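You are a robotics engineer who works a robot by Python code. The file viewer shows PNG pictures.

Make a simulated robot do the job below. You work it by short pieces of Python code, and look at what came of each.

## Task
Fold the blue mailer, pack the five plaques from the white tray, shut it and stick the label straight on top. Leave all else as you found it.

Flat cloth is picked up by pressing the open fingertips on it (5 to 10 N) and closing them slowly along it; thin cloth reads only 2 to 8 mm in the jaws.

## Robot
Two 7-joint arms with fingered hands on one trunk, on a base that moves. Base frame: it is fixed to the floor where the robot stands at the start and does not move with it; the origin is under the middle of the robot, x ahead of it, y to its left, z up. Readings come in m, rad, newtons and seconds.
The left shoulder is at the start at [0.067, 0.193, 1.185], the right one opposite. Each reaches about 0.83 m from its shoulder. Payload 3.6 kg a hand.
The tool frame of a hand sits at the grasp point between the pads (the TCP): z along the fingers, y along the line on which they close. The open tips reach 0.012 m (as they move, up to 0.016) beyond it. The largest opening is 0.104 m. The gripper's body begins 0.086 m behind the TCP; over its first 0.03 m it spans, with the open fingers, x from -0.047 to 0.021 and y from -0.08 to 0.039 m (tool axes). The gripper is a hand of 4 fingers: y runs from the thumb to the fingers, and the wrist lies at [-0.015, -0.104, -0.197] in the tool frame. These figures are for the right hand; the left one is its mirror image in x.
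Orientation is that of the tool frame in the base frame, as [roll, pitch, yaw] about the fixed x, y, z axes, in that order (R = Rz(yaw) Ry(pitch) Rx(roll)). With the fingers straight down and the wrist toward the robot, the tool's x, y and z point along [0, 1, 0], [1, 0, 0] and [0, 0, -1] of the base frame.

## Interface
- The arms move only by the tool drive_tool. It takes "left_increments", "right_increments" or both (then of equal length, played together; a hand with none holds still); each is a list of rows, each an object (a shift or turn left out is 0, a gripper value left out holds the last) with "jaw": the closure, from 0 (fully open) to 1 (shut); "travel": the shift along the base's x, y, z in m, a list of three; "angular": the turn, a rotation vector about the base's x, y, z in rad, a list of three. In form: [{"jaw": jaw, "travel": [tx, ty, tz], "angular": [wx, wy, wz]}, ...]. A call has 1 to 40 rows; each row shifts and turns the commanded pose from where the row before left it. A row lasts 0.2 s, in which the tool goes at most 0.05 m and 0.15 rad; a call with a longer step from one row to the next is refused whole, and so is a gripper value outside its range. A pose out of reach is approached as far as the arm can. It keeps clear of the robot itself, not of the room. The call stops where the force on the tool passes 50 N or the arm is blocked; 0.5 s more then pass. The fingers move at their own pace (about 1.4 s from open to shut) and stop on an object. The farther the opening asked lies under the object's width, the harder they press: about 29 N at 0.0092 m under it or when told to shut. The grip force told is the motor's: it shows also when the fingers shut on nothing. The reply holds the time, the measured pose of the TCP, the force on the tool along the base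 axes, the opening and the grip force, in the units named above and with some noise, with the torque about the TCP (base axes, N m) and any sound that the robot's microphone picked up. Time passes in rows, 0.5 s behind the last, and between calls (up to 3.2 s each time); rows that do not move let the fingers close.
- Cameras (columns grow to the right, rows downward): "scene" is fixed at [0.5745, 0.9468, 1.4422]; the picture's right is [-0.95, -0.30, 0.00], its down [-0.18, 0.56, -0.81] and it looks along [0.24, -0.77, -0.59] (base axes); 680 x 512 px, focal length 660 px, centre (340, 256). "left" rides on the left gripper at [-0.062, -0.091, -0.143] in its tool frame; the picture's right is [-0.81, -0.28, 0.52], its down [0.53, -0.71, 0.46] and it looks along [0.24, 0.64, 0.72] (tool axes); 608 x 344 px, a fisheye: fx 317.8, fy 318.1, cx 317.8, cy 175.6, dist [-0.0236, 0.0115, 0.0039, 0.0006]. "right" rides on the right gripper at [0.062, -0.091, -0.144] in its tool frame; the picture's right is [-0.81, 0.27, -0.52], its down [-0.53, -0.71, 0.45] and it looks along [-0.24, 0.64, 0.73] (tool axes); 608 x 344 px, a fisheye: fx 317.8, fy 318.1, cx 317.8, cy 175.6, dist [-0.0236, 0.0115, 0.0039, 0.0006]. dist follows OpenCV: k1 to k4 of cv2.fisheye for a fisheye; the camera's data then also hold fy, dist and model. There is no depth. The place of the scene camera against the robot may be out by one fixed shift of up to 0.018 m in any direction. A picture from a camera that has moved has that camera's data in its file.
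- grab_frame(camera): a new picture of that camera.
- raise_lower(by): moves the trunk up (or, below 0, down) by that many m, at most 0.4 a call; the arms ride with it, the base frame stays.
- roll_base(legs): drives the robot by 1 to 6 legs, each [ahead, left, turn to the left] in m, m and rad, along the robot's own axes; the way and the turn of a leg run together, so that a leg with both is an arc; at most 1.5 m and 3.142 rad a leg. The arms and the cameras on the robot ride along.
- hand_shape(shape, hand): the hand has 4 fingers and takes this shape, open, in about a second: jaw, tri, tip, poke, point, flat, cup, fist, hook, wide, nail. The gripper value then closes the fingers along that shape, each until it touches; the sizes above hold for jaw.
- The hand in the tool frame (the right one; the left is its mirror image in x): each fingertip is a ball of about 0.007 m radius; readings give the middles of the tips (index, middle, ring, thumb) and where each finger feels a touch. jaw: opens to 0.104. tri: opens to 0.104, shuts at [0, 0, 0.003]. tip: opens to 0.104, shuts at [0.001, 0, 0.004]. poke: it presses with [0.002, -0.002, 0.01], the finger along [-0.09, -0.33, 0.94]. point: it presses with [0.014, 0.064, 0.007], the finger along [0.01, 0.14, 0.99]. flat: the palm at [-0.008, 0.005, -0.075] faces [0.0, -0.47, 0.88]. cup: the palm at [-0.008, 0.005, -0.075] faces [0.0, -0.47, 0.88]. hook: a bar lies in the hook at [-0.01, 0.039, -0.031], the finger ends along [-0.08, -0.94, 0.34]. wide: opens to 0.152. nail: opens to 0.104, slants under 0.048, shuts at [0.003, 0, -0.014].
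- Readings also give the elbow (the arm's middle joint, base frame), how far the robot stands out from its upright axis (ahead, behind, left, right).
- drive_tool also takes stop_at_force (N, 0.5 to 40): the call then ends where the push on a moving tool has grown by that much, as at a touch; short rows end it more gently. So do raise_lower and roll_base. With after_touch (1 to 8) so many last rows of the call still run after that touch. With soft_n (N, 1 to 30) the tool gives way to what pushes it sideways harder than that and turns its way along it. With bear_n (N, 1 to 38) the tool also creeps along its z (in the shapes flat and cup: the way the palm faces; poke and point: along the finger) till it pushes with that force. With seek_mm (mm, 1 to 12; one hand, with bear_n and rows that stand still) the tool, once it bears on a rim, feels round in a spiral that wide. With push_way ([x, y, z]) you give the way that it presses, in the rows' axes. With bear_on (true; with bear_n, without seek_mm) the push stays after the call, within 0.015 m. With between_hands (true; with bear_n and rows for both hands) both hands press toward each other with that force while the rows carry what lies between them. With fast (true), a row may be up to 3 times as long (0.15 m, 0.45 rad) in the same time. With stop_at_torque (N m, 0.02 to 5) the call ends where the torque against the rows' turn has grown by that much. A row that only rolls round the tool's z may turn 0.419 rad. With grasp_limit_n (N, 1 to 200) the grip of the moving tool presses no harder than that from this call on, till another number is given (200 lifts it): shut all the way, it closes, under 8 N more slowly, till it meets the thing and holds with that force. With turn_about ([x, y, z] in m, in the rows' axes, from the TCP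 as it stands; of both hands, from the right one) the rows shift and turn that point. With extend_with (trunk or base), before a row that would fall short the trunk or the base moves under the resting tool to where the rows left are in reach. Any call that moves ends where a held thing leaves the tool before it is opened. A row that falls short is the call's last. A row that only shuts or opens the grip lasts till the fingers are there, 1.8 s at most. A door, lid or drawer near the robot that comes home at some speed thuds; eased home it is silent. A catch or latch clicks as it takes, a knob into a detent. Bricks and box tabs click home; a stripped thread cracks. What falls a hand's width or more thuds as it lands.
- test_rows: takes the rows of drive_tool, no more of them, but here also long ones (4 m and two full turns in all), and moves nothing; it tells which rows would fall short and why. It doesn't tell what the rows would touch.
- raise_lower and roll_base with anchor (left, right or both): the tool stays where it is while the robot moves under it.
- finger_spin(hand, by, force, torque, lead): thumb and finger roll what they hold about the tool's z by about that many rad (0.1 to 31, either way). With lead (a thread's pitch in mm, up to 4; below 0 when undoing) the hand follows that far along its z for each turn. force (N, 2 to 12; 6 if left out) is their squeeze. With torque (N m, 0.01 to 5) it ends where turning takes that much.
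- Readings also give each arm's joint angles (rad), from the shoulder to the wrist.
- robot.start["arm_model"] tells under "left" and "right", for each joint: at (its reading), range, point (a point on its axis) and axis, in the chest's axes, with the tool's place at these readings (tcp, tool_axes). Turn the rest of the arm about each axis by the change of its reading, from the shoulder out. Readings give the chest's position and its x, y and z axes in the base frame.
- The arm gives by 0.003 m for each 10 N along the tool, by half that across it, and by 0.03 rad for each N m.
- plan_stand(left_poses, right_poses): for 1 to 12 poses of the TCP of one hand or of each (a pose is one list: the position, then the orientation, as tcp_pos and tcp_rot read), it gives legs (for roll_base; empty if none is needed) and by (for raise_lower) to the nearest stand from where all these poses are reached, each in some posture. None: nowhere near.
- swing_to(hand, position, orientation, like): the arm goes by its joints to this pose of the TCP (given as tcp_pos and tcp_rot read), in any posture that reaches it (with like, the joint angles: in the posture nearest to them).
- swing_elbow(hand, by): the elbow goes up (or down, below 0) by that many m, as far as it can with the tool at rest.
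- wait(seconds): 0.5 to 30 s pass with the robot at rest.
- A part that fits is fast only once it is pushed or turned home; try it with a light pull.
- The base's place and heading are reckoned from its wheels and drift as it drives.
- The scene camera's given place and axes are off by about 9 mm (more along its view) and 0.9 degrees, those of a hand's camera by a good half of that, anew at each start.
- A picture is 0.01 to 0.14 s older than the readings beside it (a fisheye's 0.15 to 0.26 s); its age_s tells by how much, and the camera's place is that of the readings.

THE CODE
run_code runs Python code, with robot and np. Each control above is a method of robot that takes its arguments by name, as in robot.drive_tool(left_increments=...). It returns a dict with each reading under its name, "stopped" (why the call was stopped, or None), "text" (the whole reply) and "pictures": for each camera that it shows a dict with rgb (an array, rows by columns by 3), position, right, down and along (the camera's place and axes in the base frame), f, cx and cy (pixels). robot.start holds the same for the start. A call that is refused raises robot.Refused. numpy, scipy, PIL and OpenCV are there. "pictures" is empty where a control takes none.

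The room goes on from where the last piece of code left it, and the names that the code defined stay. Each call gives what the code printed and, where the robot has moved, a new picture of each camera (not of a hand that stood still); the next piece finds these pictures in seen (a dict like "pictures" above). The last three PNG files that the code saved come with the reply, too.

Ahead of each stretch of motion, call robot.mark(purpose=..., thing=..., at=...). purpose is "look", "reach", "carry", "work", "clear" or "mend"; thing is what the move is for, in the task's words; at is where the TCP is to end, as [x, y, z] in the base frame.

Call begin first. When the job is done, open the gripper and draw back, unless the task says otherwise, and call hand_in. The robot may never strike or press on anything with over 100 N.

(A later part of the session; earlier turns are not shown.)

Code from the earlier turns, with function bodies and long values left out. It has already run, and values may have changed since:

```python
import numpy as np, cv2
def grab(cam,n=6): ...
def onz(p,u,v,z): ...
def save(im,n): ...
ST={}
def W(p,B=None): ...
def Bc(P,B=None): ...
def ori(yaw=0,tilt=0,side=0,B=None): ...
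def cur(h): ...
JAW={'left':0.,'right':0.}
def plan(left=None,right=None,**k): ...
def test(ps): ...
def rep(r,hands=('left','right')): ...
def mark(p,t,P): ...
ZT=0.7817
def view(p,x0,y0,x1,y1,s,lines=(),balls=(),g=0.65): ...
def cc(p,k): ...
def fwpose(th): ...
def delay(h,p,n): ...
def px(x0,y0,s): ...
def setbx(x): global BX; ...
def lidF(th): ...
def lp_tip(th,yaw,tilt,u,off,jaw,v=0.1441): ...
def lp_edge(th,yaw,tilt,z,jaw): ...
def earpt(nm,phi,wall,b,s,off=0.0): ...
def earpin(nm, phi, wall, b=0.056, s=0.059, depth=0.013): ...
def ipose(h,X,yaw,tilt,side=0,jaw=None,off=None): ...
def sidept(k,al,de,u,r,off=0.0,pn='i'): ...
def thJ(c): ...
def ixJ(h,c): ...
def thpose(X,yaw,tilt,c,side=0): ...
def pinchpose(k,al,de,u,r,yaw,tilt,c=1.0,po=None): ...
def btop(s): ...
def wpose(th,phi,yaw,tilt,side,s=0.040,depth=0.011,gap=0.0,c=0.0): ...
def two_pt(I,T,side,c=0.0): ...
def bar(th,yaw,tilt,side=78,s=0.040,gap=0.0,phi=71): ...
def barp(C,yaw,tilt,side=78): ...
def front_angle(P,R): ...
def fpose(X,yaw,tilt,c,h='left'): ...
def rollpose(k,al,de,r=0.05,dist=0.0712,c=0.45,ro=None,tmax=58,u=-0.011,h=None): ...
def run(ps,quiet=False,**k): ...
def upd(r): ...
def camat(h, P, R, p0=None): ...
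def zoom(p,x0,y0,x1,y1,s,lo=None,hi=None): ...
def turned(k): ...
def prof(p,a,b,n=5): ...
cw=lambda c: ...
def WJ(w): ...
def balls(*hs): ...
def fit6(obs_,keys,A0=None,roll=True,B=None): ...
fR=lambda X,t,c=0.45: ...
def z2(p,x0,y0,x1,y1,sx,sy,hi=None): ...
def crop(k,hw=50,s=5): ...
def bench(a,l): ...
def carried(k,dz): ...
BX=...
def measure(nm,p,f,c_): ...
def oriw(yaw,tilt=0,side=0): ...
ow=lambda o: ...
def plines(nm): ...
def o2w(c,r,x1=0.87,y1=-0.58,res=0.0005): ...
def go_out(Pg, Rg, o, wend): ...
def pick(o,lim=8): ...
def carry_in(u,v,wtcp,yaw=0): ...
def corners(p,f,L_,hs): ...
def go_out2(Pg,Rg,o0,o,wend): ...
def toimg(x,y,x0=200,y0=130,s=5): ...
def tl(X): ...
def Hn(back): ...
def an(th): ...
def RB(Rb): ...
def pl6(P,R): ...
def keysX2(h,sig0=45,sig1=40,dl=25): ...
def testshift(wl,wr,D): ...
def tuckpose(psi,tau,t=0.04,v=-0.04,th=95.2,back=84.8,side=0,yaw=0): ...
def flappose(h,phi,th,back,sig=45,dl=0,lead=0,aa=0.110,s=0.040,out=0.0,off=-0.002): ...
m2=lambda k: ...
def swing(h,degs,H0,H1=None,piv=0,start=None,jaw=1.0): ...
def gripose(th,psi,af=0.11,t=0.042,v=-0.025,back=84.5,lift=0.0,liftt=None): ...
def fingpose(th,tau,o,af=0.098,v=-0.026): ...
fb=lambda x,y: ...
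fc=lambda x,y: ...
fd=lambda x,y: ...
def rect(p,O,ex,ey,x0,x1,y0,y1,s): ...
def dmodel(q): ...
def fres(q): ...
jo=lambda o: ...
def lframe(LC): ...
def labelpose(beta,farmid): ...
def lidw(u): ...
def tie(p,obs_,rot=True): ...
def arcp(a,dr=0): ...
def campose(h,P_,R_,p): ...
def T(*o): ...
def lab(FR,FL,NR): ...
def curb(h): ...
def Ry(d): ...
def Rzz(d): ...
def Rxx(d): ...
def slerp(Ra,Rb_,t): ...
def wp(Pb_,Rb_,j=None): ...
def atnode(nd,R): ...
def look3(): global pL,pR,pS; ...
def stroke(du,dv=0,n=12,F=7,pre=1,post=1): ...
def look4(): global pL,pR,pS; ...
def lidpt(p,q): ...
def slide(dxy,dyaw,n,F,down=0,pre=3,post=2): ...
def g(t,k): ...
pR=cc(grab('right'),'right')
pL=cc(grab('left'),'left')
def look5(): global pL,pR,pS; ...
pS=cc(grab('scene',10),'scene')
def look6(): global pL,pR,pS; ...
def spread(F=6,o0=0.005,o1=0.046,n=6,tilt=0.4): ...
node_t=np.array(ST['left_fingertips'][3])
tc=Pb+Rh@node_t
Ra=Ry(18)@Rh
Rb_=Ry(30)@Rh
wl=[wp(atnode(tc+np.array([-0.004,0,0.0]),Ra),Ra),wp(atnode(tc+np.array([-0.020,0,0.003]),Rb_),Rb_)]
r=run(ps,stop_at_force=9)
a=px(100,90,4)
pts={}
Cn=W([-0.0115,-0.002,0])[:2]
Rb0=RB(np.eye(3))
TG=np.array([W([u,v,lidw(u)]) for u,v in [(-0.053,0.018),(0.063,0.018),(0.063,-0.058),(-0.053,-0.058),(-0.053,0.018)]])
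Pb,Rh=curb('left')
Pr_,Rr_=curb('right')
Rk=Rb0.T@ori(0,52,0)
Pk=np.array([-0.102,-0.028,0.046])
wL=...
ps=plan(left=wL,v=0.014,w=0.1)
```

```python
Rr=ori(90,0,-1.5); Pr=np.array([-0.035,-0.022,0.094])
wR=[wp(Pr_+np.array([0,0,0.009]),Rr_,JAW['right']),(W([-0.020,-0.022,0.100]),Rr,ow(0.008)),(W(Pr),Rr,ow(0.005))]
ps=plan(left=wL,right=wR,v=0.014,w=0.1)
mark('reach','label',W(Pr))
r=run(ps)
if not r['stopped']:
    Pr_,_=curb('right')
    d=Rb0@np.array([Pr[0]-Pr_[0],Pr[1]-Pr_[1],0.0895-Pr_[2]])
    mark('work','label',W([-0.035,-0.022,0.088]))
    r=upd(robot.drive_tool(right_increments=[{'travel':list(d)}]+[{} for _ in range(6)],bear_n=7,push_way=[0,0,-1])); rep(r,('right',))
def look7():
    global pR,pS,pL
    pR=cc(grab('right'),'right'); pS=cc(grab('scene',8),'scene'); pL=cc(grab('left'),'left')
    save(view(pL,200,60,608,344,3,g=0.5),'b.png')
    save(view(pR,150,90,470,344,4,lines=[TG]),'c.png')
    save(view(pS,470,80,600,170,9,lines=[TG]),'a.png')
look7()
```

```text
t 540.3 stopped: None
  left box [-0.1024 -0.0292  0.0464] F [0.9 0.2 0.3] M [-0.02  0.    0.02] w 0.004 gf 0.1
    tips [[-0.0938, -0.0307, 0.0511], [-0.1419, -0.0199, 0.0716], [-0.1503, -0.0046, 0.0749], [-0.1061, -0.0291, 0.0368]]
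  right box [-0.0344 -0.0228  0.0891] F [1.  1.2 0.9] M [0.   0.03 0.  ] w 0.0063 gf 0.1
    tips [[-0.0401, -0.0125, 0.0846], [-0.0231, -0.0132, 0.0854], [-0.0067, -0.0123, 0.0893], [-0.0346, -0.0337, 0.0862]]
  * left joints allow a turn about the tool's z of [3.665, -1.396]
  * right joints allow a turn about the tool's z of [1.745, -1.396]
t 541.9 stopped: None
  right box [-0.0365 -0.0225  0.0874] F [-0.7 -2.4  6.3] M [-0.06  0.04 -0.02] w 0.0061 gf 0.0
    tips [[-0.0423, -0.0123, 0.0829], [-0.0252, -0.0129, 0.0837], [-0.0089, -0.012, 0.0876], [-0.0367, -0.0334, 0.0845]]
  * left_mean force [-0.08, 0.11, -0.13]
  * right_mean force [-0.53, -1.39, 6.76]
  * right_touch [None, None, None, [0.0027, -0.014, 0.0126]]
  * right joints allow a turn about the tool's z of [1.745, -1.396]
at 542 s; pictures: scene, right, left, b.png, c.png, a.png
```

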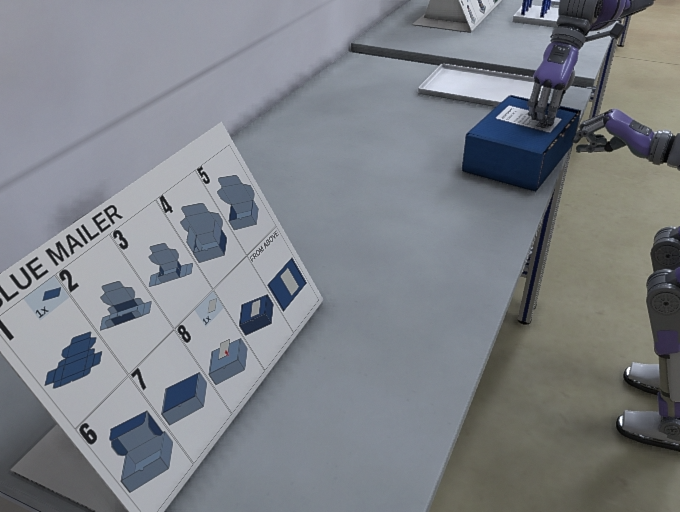

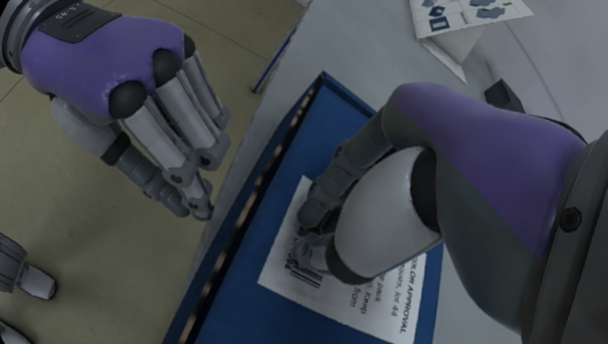

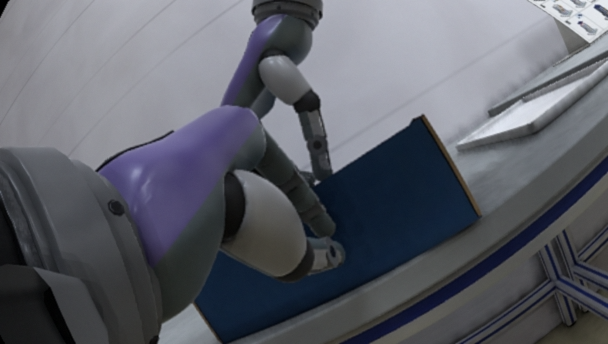

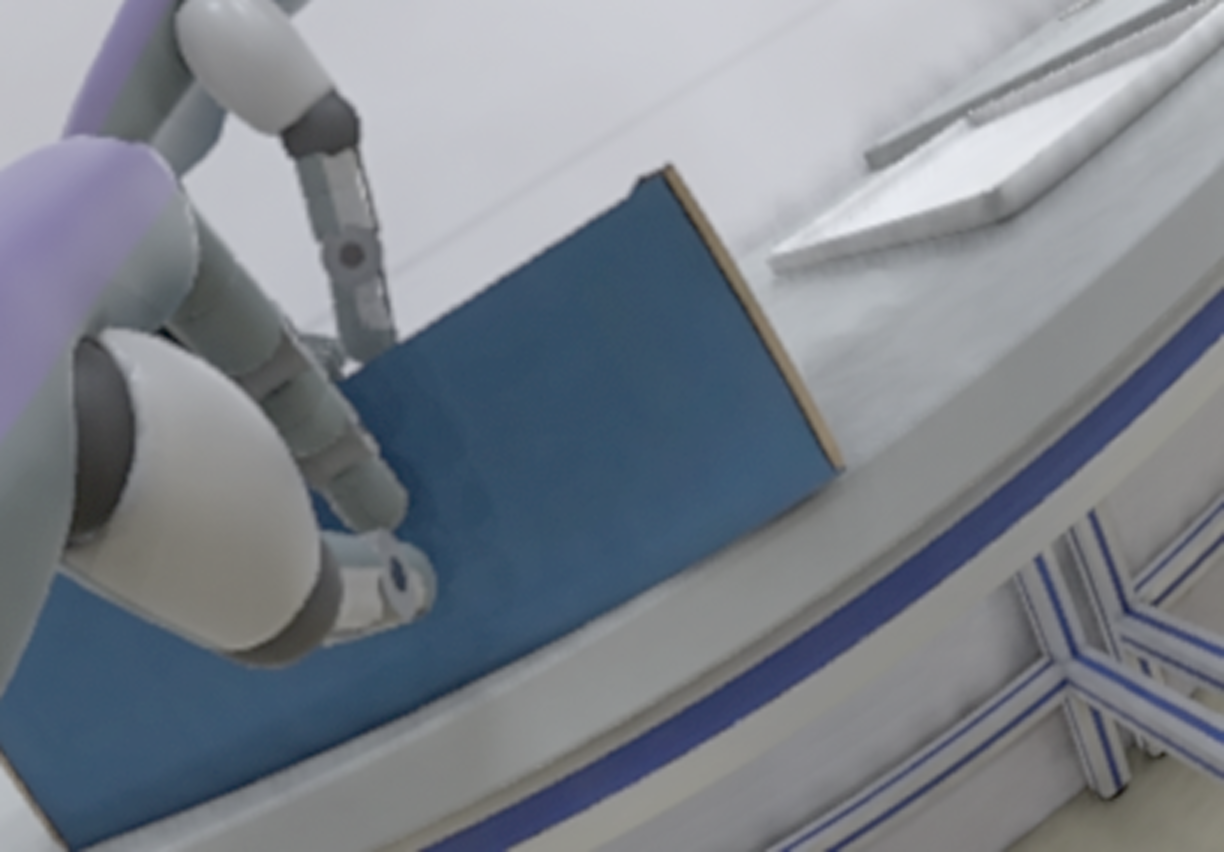

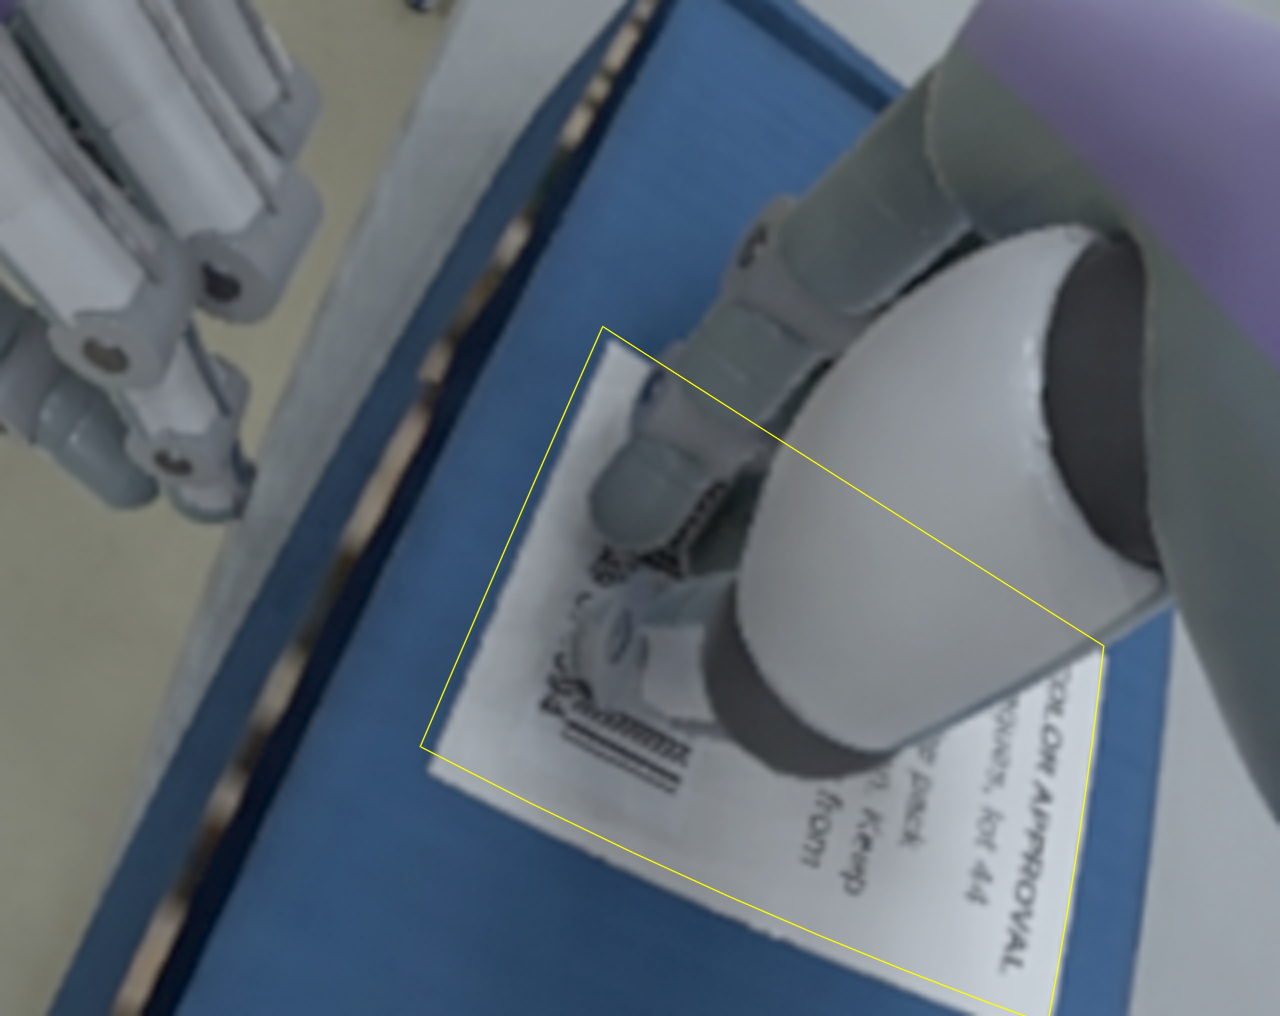

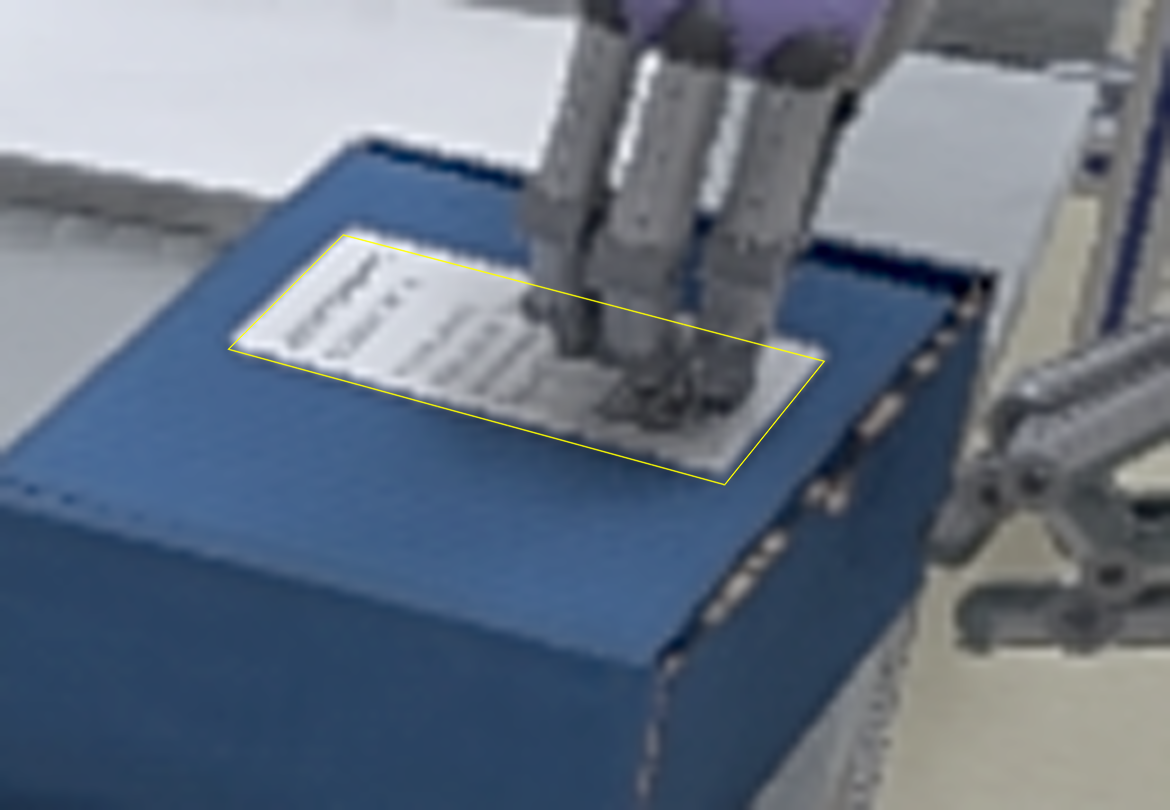

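```python
mark('work','label',W([0.044,-0.022,0.091]))
n=6
rows=[{'jaw':float(ow(0.005+0.037*(i+1)/n)),'travel':[0,0,-0.00001]} for i in range(n)]+[{'travel':[0,0,-0.00001]} for _ in range(4)]
d=Rb0@np.array([0.080,0,0.080*0.044])/11
rows+=[{'travel':list(d)} for _ in range(11)]+[{},{}]
r=upd(robot.drive_tool(right_increments=rows,bear_n=8,push_way=[0,0,-1])); JAW['right']=float(ow(0.042)); rep(r,('right',))
look7()
save(view(pR,60,60,420,344,3.5,lines=[TG]),'c.png')
```

```text
t 547.1 stopped: None
  right box [ 0.0424 -0.0217  0.0899] F [-2.6  1.2  6.4] M [-0.18  0.04 -0.07] w 0.0419 gf 0.1
    tips [[0.0368, 0.0064, 0.0851], [0.0539, 0.0062, 0.0867], [0.0705, 0.0078, 0.0906], [0.0425, -0.0497, 0.0868]]
  * left_mean force [0.16, 0.07, 0.09]
  * right_mean force [-2.91, 1.45, 7.92]
  * right_touch [None, None, None, [0.0039, -0.0311, 0.0124]]
  * right joints allow a turn about the tool's z of [2.094, -0.873]
at 547 s; pictures: scene, right, b.png, a.png, c.png
```

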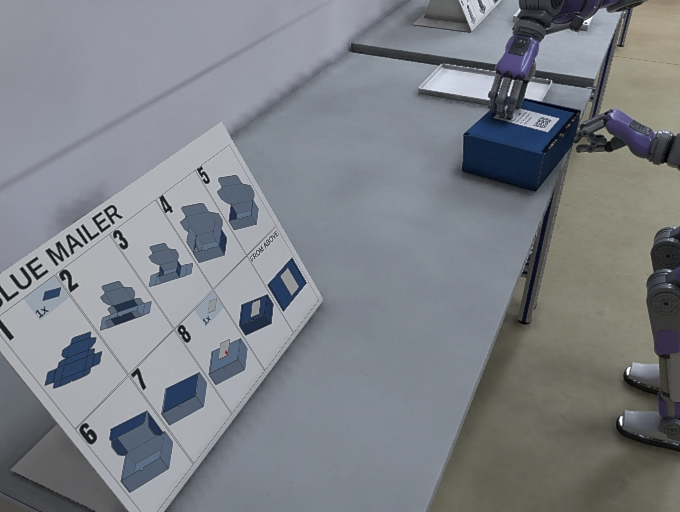

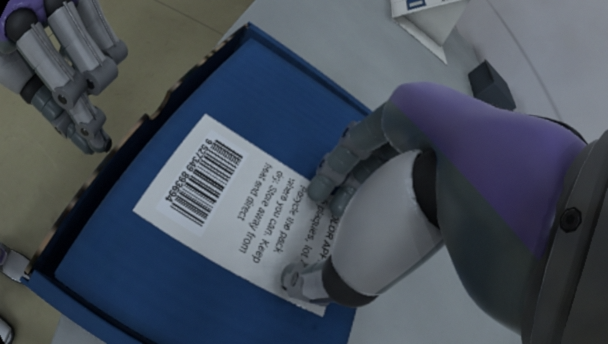

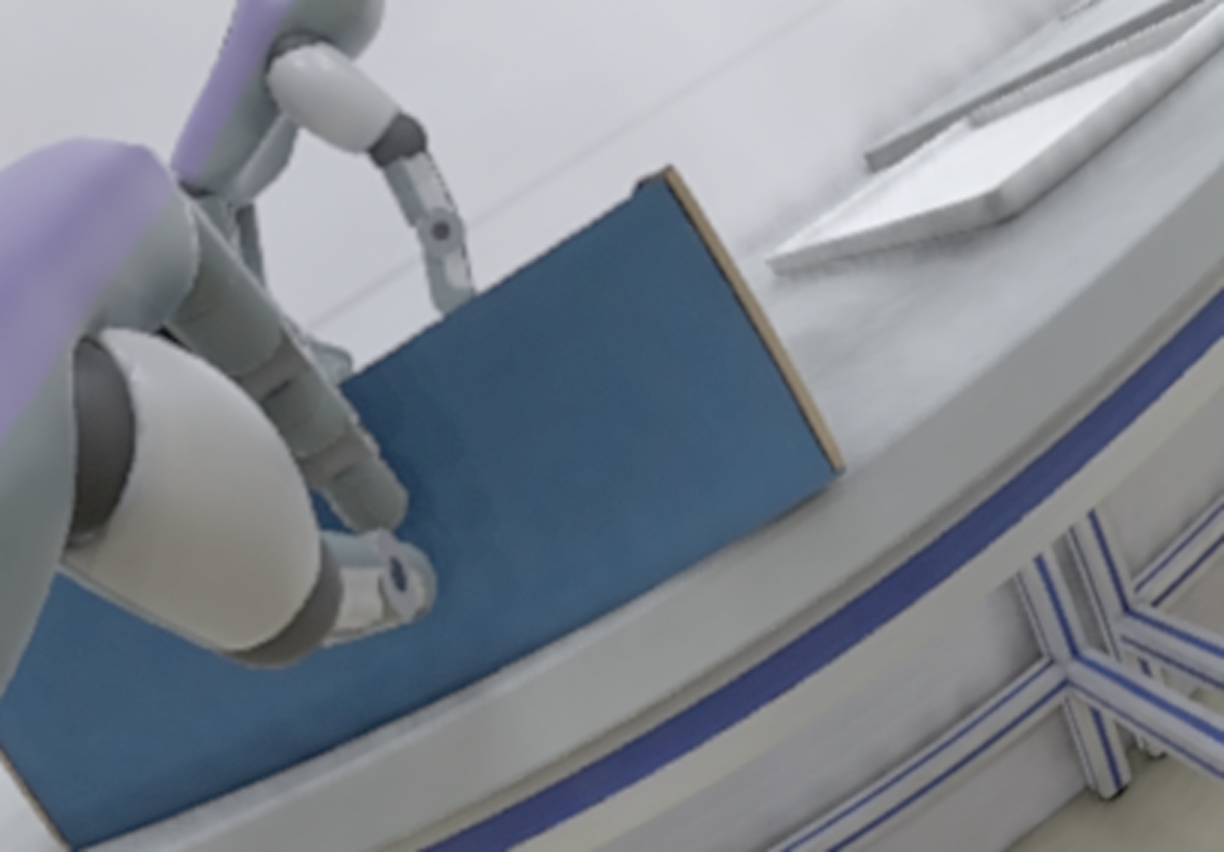

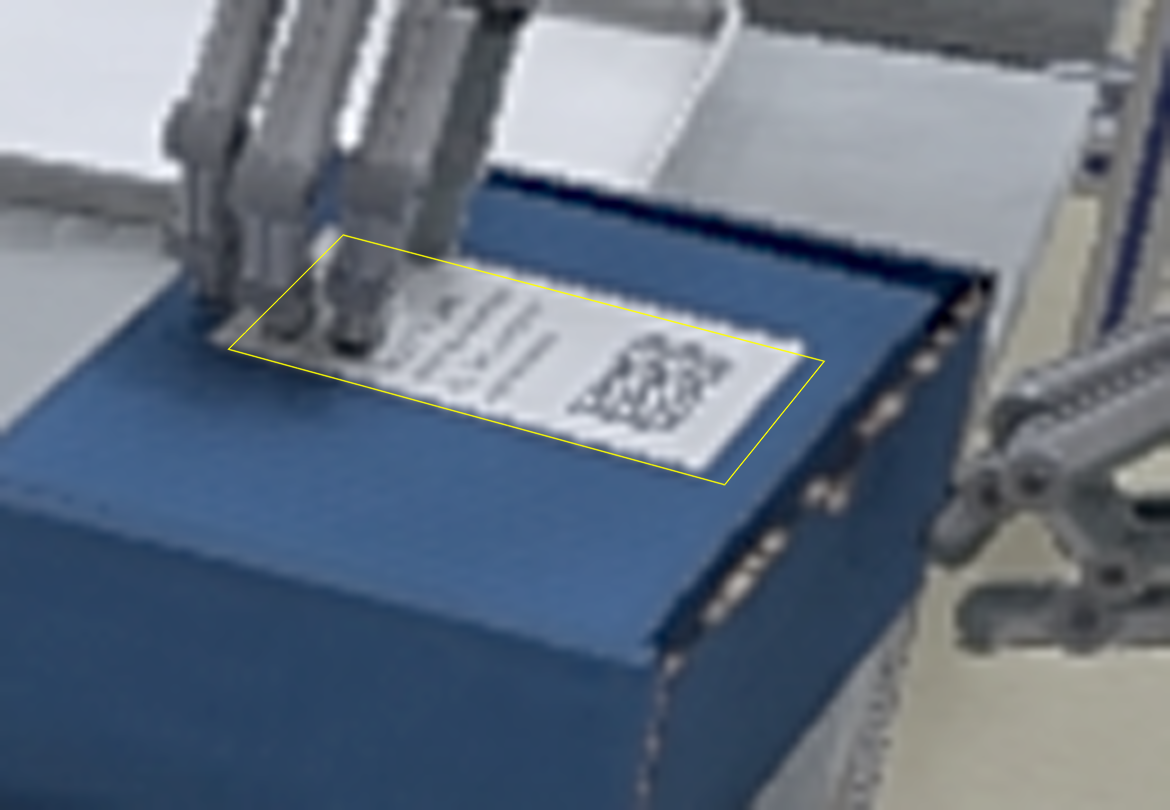

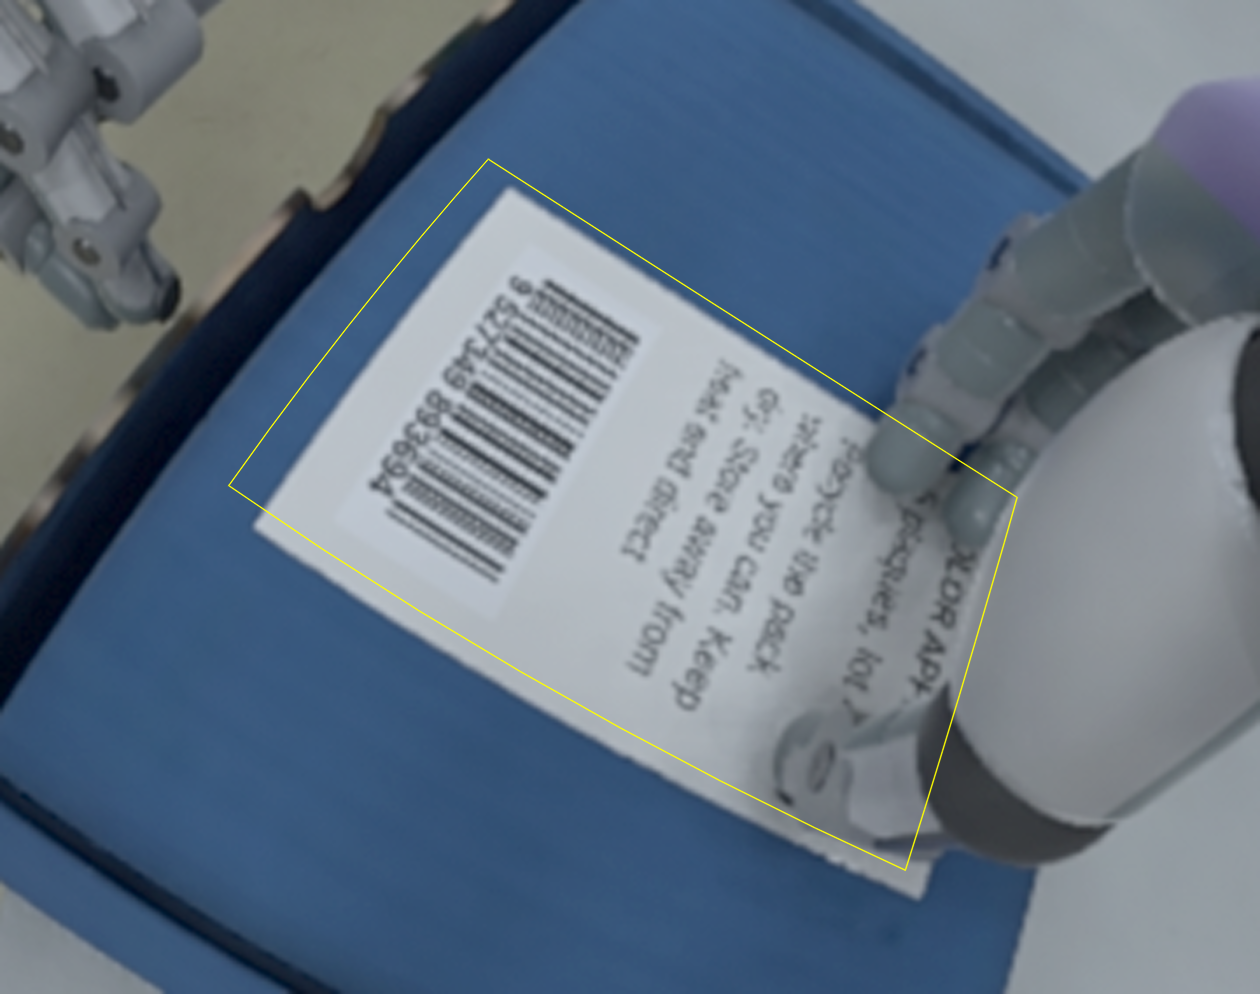

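```python
mark('reach','blue mailer',W([-0.090,-0.029,0.050]))
r=run(plan(left=[wp(np.array([-0.084,-0.029,0.052]),Rk)],v=0.003),stop_at_force=2)
print(ST['right_force'])
R=cur('right')[1]; tv=R[:,0]*np.radians(0.6)
if np.cross(tv,R[:,1])[2]>0: tv=-tv
Pr_,_=curb('right')
mark('work','label',W([-0.036,-0.022,0.088]))
du=-0.034-Pr_[0]; d=Rb0@np.array([du,0,du*0.044])/11
rows=[{'angular':list(tv)},{}]+[{'travel':list(d)} for _ in range(11)]+[{},{}]
r=upd(robot.drive_tool(right_increments=rows,bear_n=8,push_way=[0,0,-1])); rep(r,('right',)); print(ST['left_force'])
look7()
```

```text
t 549.0 stopped: stopped in row 7 (left hand): the force on the tool changed by as much as was asked; the commanded pose now lies on the row's line, as far along as the tool got
  left box [-0.0899 -0.0289  0.0514] F [-1.   1.2  0.7] M [-0.01 -0.01 -0.01] w 0.0028 gf 0.0
    tips [[-0.0815, -0.0296, 0.0552], [-0.1295, -0.0198, 0.0765], [-0.138, -0.0044, 0.0798], [-0.0936, -0.0289, 0.0418]]
  * left_touch [[-0.0035, 0.01, 0.0115], None, None, None]
  * right_touch [None, [-0.0086, 0.028, 0.0123], None, [0.0023, -0.0353, 0.0112]]
  * left joints allow a turn about the tool's z of [4.363, -1.396]
  * stopped in row 7 (left hand) the force on the tool changed by as much as was asked; the commanded pose now lies on the row's line, as far along as the tool got
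[-0.2, -0.6, 2.2]
t 552.2 stopped: None
  right box [-0.0338 -0.0195  0.087 ] F [ 2.3 -0.3  8.6] M [-0.04 -0.    0.05] w 0.0432 gf 0.0
    tips [[-0.0413, 0.0092, 0.0826], [-0.0226, 0.0086, 0.083], [-0.0057, 0.01, 0.0877], [-0.0341, -0.0479, 0.0837]]
  * left_mean force [-1.34, 0.4, -0.46]
  * left_touch [[-0.004, 0.0103, 0.0124], None, None, None]
  * right_mean force [1.66, -1.14, 7.25]
  * right_touch [[0.0106, 0.0305, 0.012], [-0.0091, 0.0264, 0.0125], None, [0.0033, -0.0332, 0.0123]]
  * right joints allow a turn about the tool's z of [1.745, -1.396]
[-2.3, 0.0, -0.6]
at 552 s; pictures: scene, right, left, b.png, c.png, a.png
```

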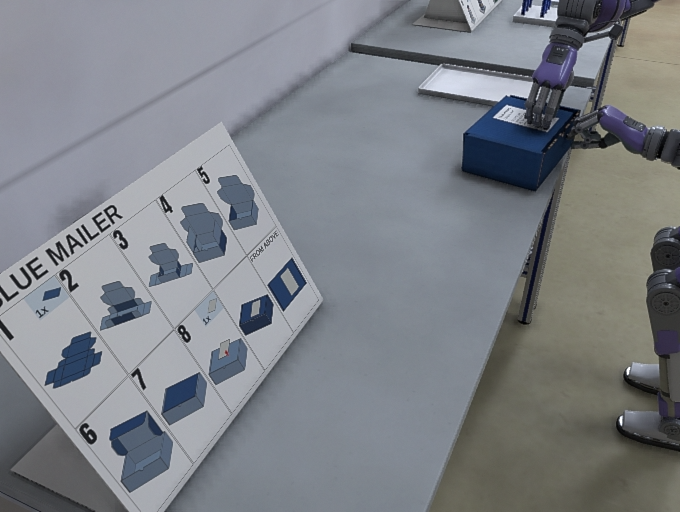

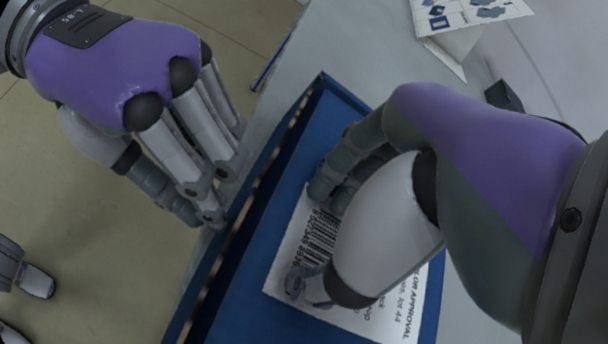

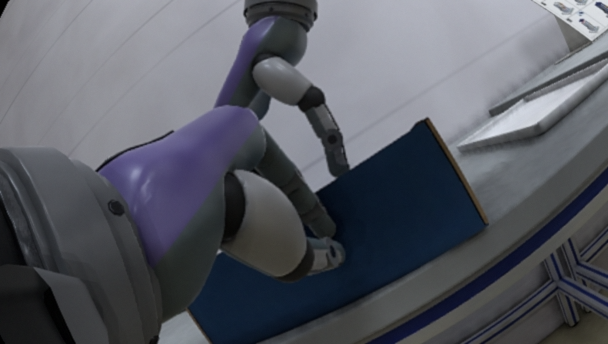

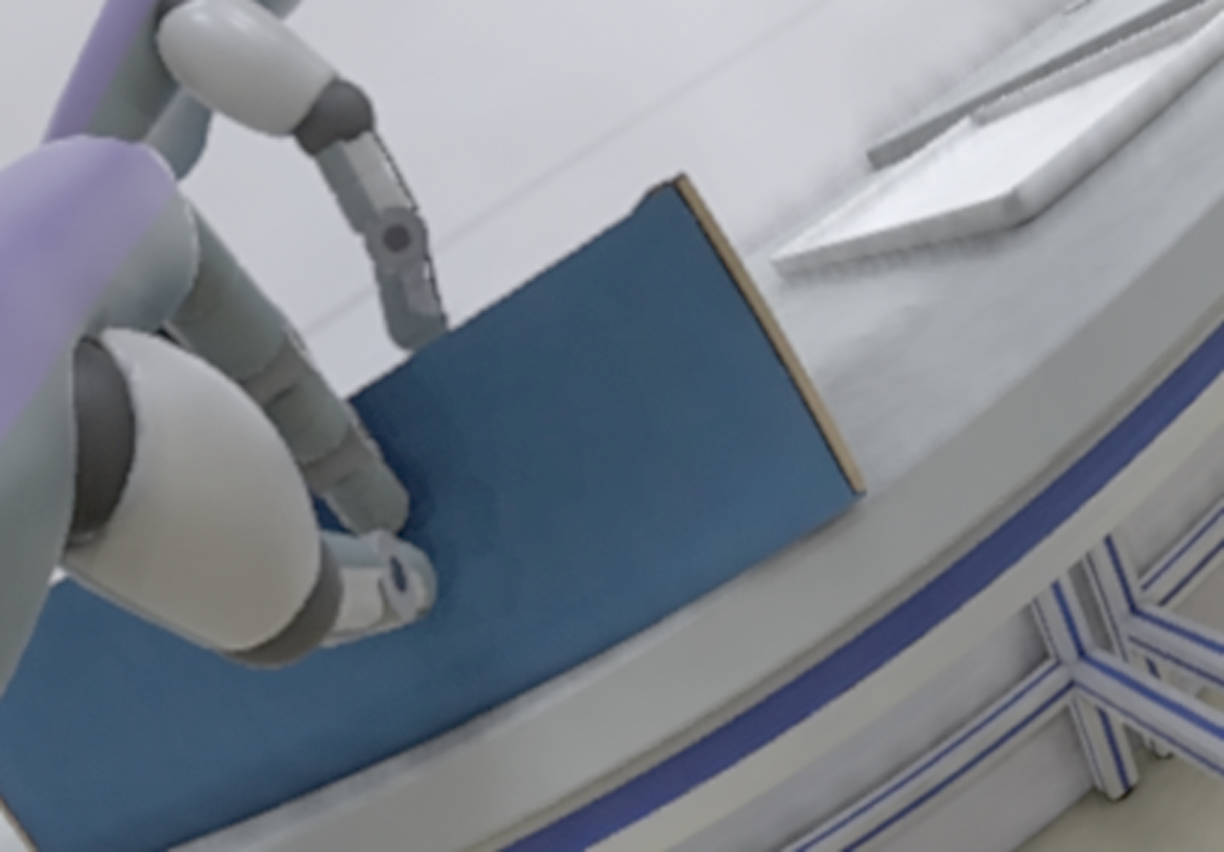

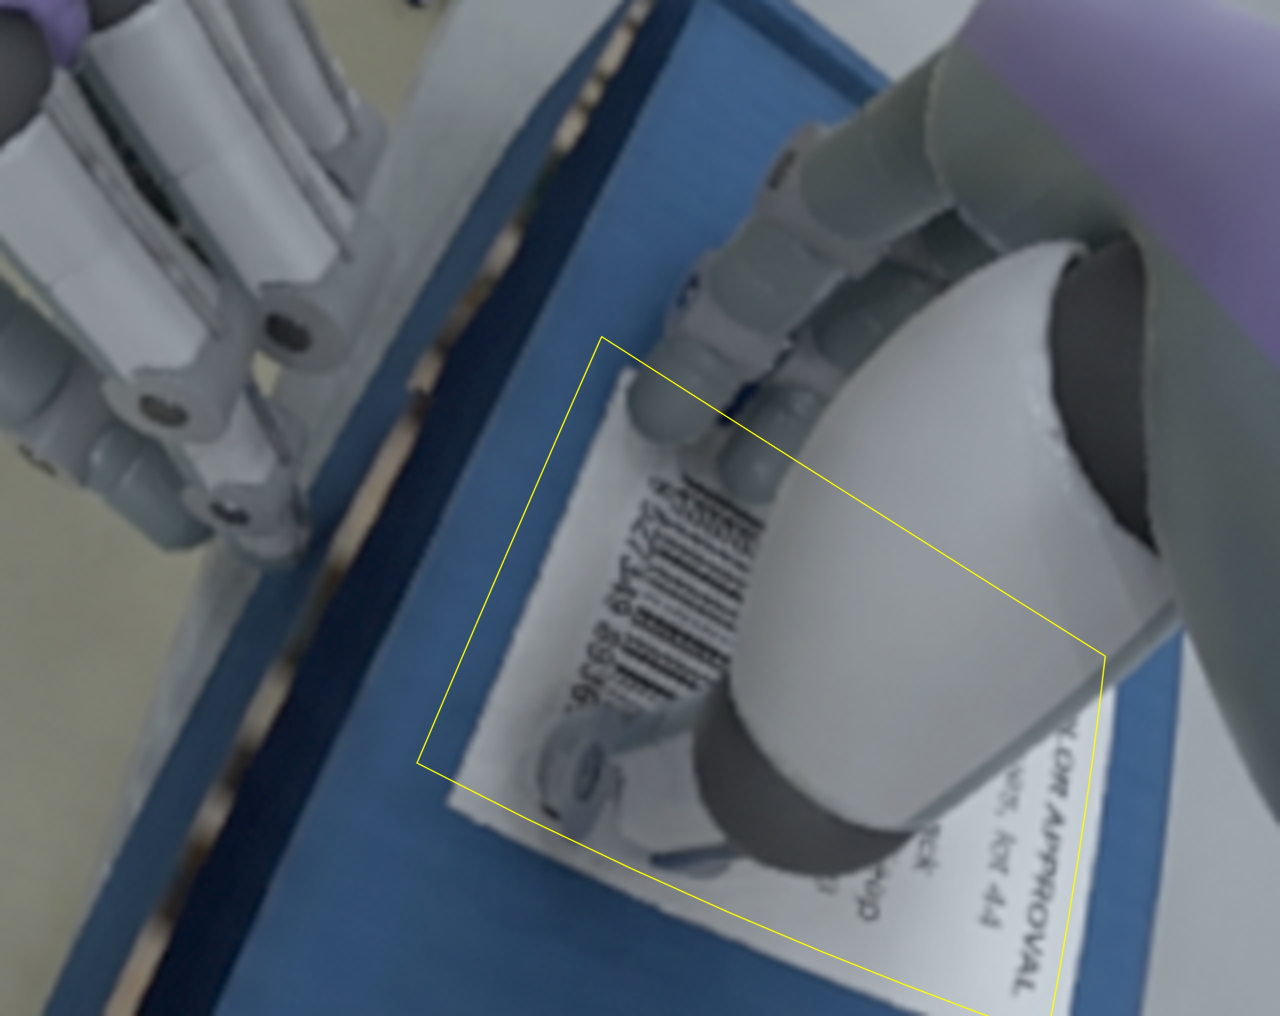

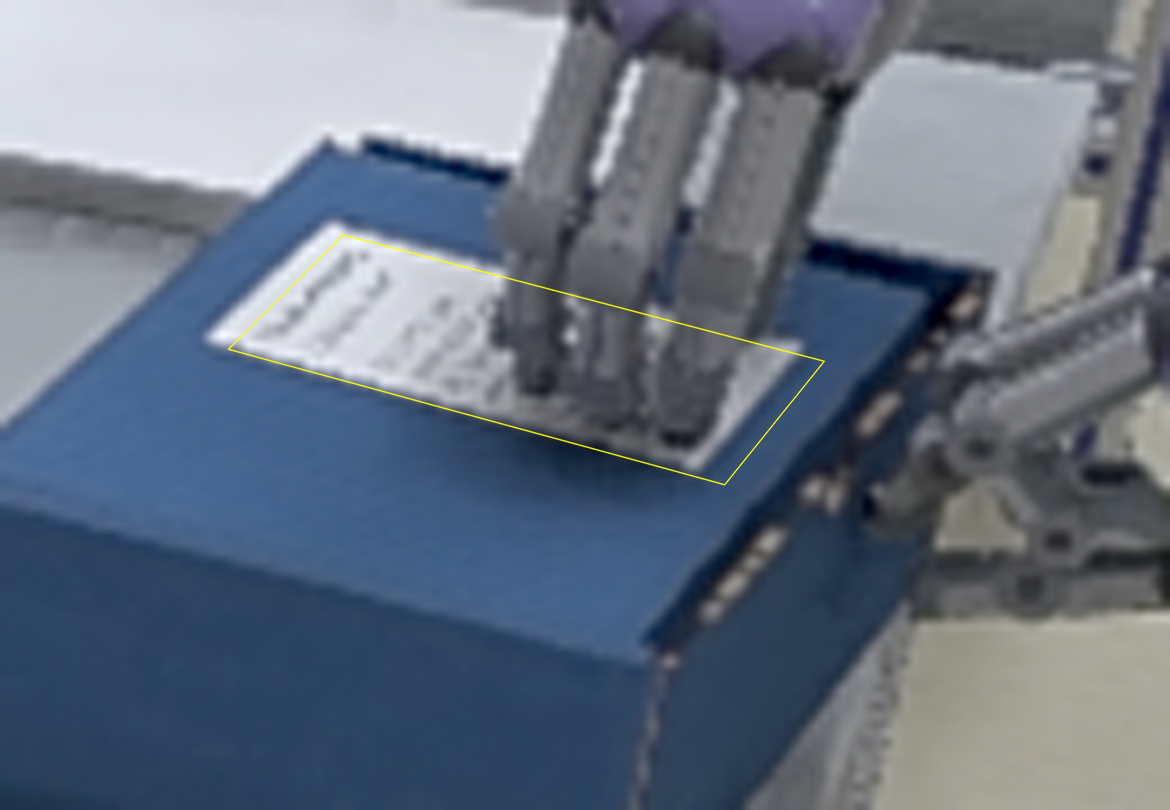

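```python
Pr_,Rr_=curb('right')
Rr=ori(90,0,0); Pr=np.array([0.136,-0.040,0.071])
wR=[wp(Pr_+np.array([0.004,0,0.016]),Rr_,JAW['right']),(W([0.070,-0.034,0.120]),Rr,ow(0.012)),(W([0.128,-0.040,0.108]),Rr,ow(0.005)),(W(Pr),Rr,ow(0.005))]
ps=plan(right=wR,v=0.025,w=0.1); test(ps)
mark('reach','blue mailer',W(Pr))
r=run(ps)
print(ST['left_force'])
pR=cc(grab('right'),'right'); pS=cc(grab('scene',8),'scene')
save(view(pR,0,0,420,344,3,lines=[TG]),'c.png')
save(view(pS,420,70,600,200,6,lines=[TG],balls=balls('right')),'a.png')
```

```text
{'right': 10} every row is in reach
right fingertips at the last pose, as now bent (base frame): [[0.703, -0.404, 0.847], [0.72, -0.409, 0.847], [0.736, -0.413, 0.851], [0.696, -0.462, 0.848]]
t 554.7 stopped: None
  right box [ 0.1344 -0.0416  0.069 ] F [ 0.5 -0.6 -0.5] M [-0.01  0.02 -0.03] w 0.0055 gf 0.0
    tips [[0.1282, -0.033, 0.0651], [0.1448, -0.0318, 0.0657], [0.1624, -0.032, 0.0689], [0.1336, -0.0513, 0.0662]]
  * right joints allow a turn about the tool's z of [1.92, -0.175]
[0.0, -0.2, 0.1]
at 555 s; pictures: scene, right, c.png, a.png
```

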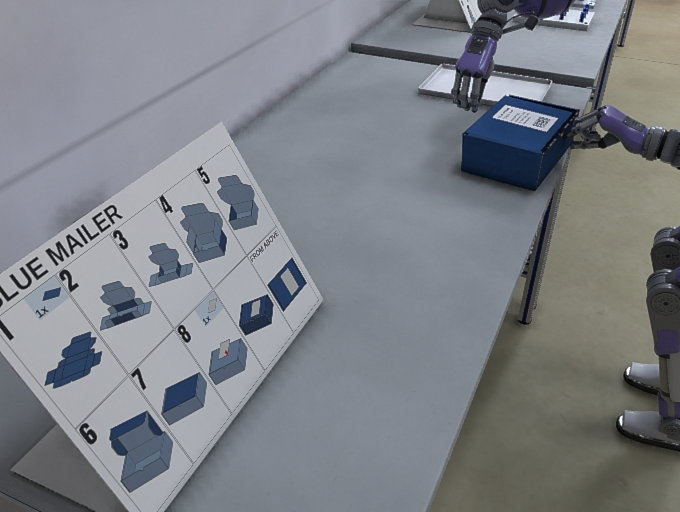

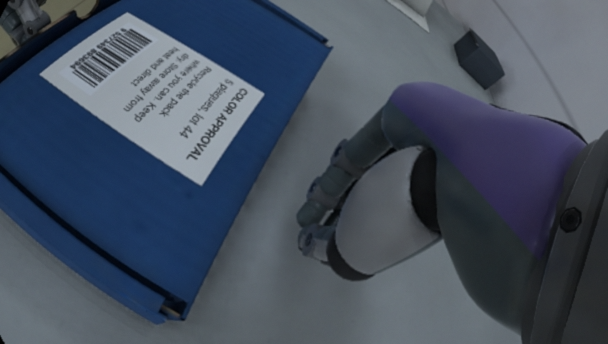

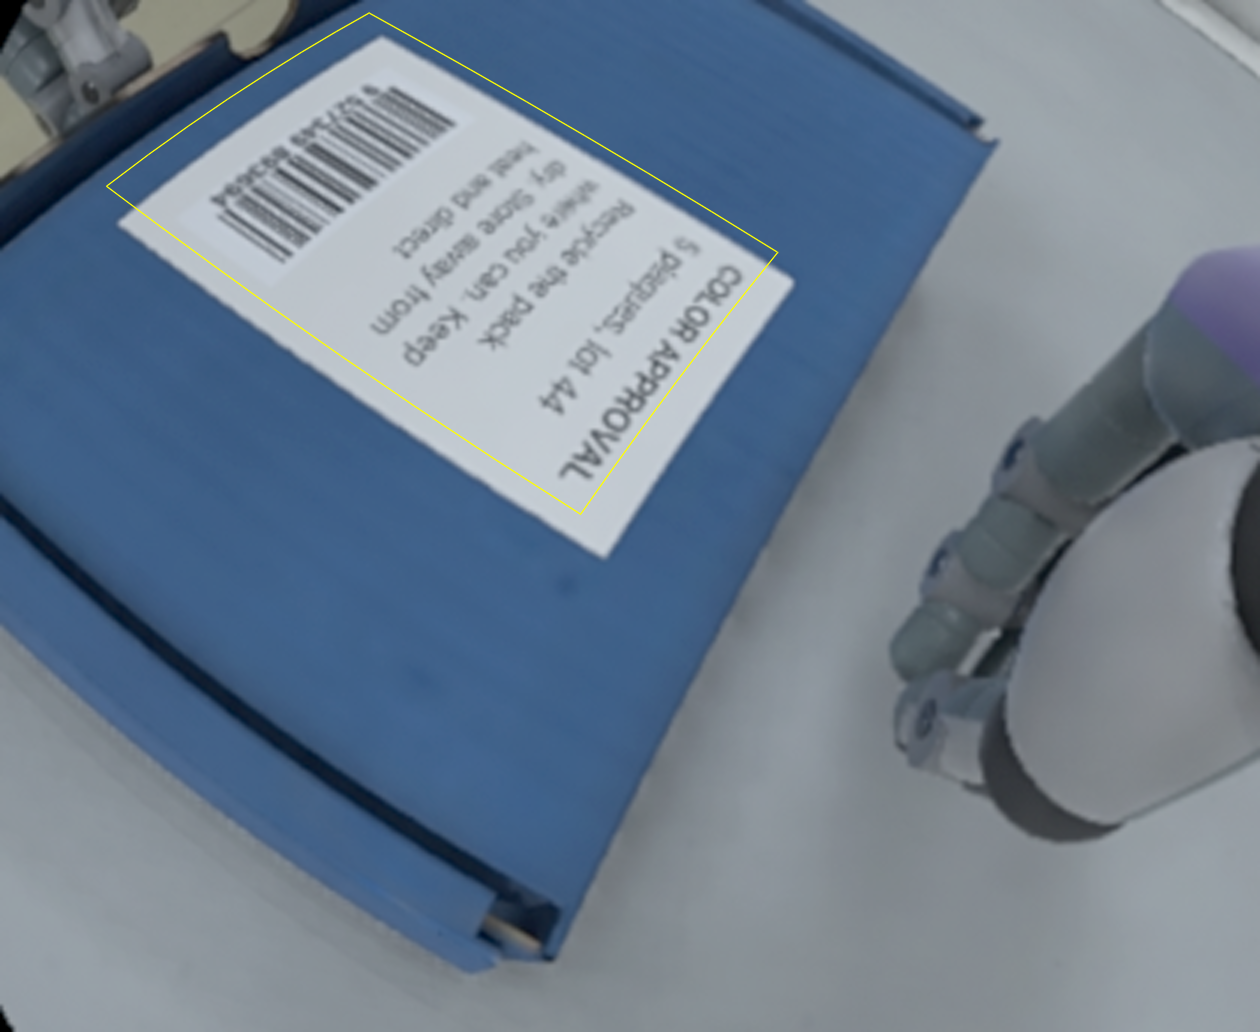

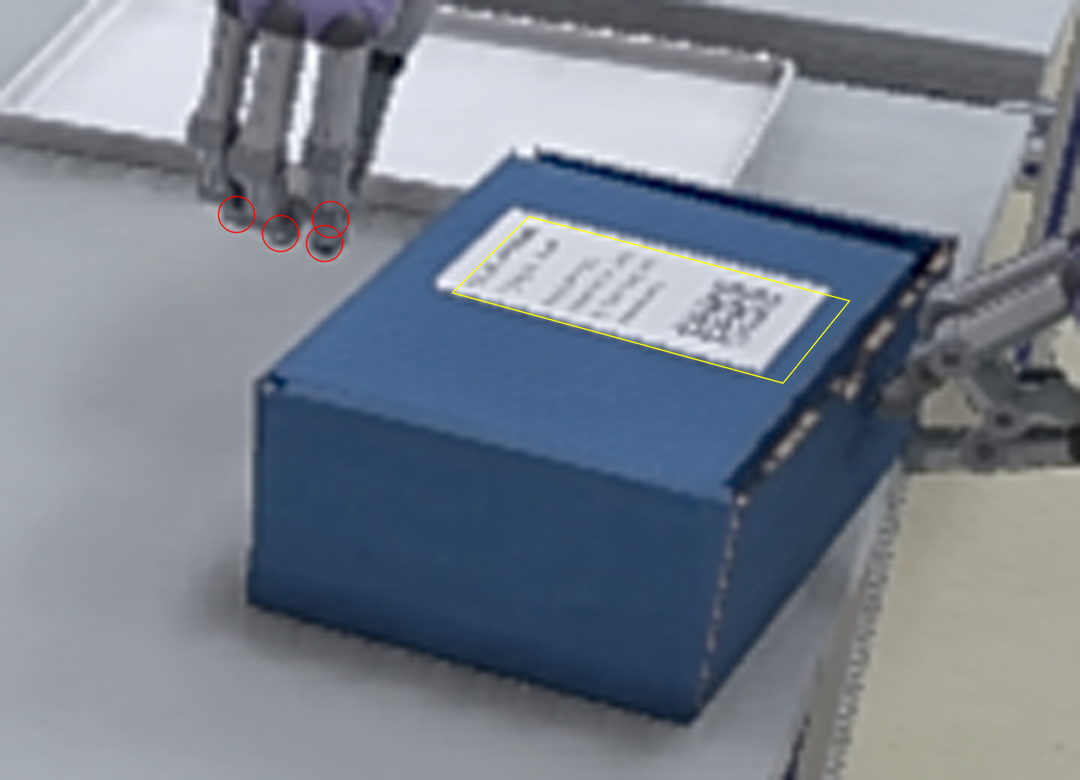

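```python
Pb,Rh=curb('left')
P_=np.array([-0.040,-0.029,0.054])
mark('work','blue mailer',W(P_))
r=run(plan(left=[wp(P_,Rk)],v=0.004),stop_at_force=6)
print(ST['right_force'],ST.get('right_touch'))
pR=cc(grab('right'),'right'); pS=cc(grab('scene',8),'scene')
save(view(pR,0,0,420,344,3),'c.png')
save(view(pS,420,70,600,200,6),'a.png')
```

```text
t 557.6 stopped: stopped in row 12 (left hand): the force on the tool changed by as much as was asked; the commanded pose now lies on the row's line, as far along as the tool got
  left box [-0.0541 -0.0298  0.0546] F [-4.  -0.5 -1.1] M [ 0.02  0.01 -0.04] w 0.001 gf 0.0
    tips [[-0.0462, -0.0311, 0.0572], [-0.0937, -0.0208, 0.0798], [-0.1022, -0.0055, 0.083], [-0.0577, -0.0298, 0.045]]
  * left_touch [[-0.0042, 0.0091, 0.0124], None, None, None]
  * right_touch [[0.0126, 0.0182, -0.0078], None, None, None]
  * left joints allow a turn about the tool's z of [4.538, -1.571]
  * stopped in row 12 (left hand) the force on the tool changed by as much as was asked; the commanded pose now lies on the row's line, as far along as the tool got
[3.4, -1.0, 0.5] [[0.0126, 0.0182, -0.0078], None, None, None]
at 558 s; pictures: scene, left, c.png, a.png
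```

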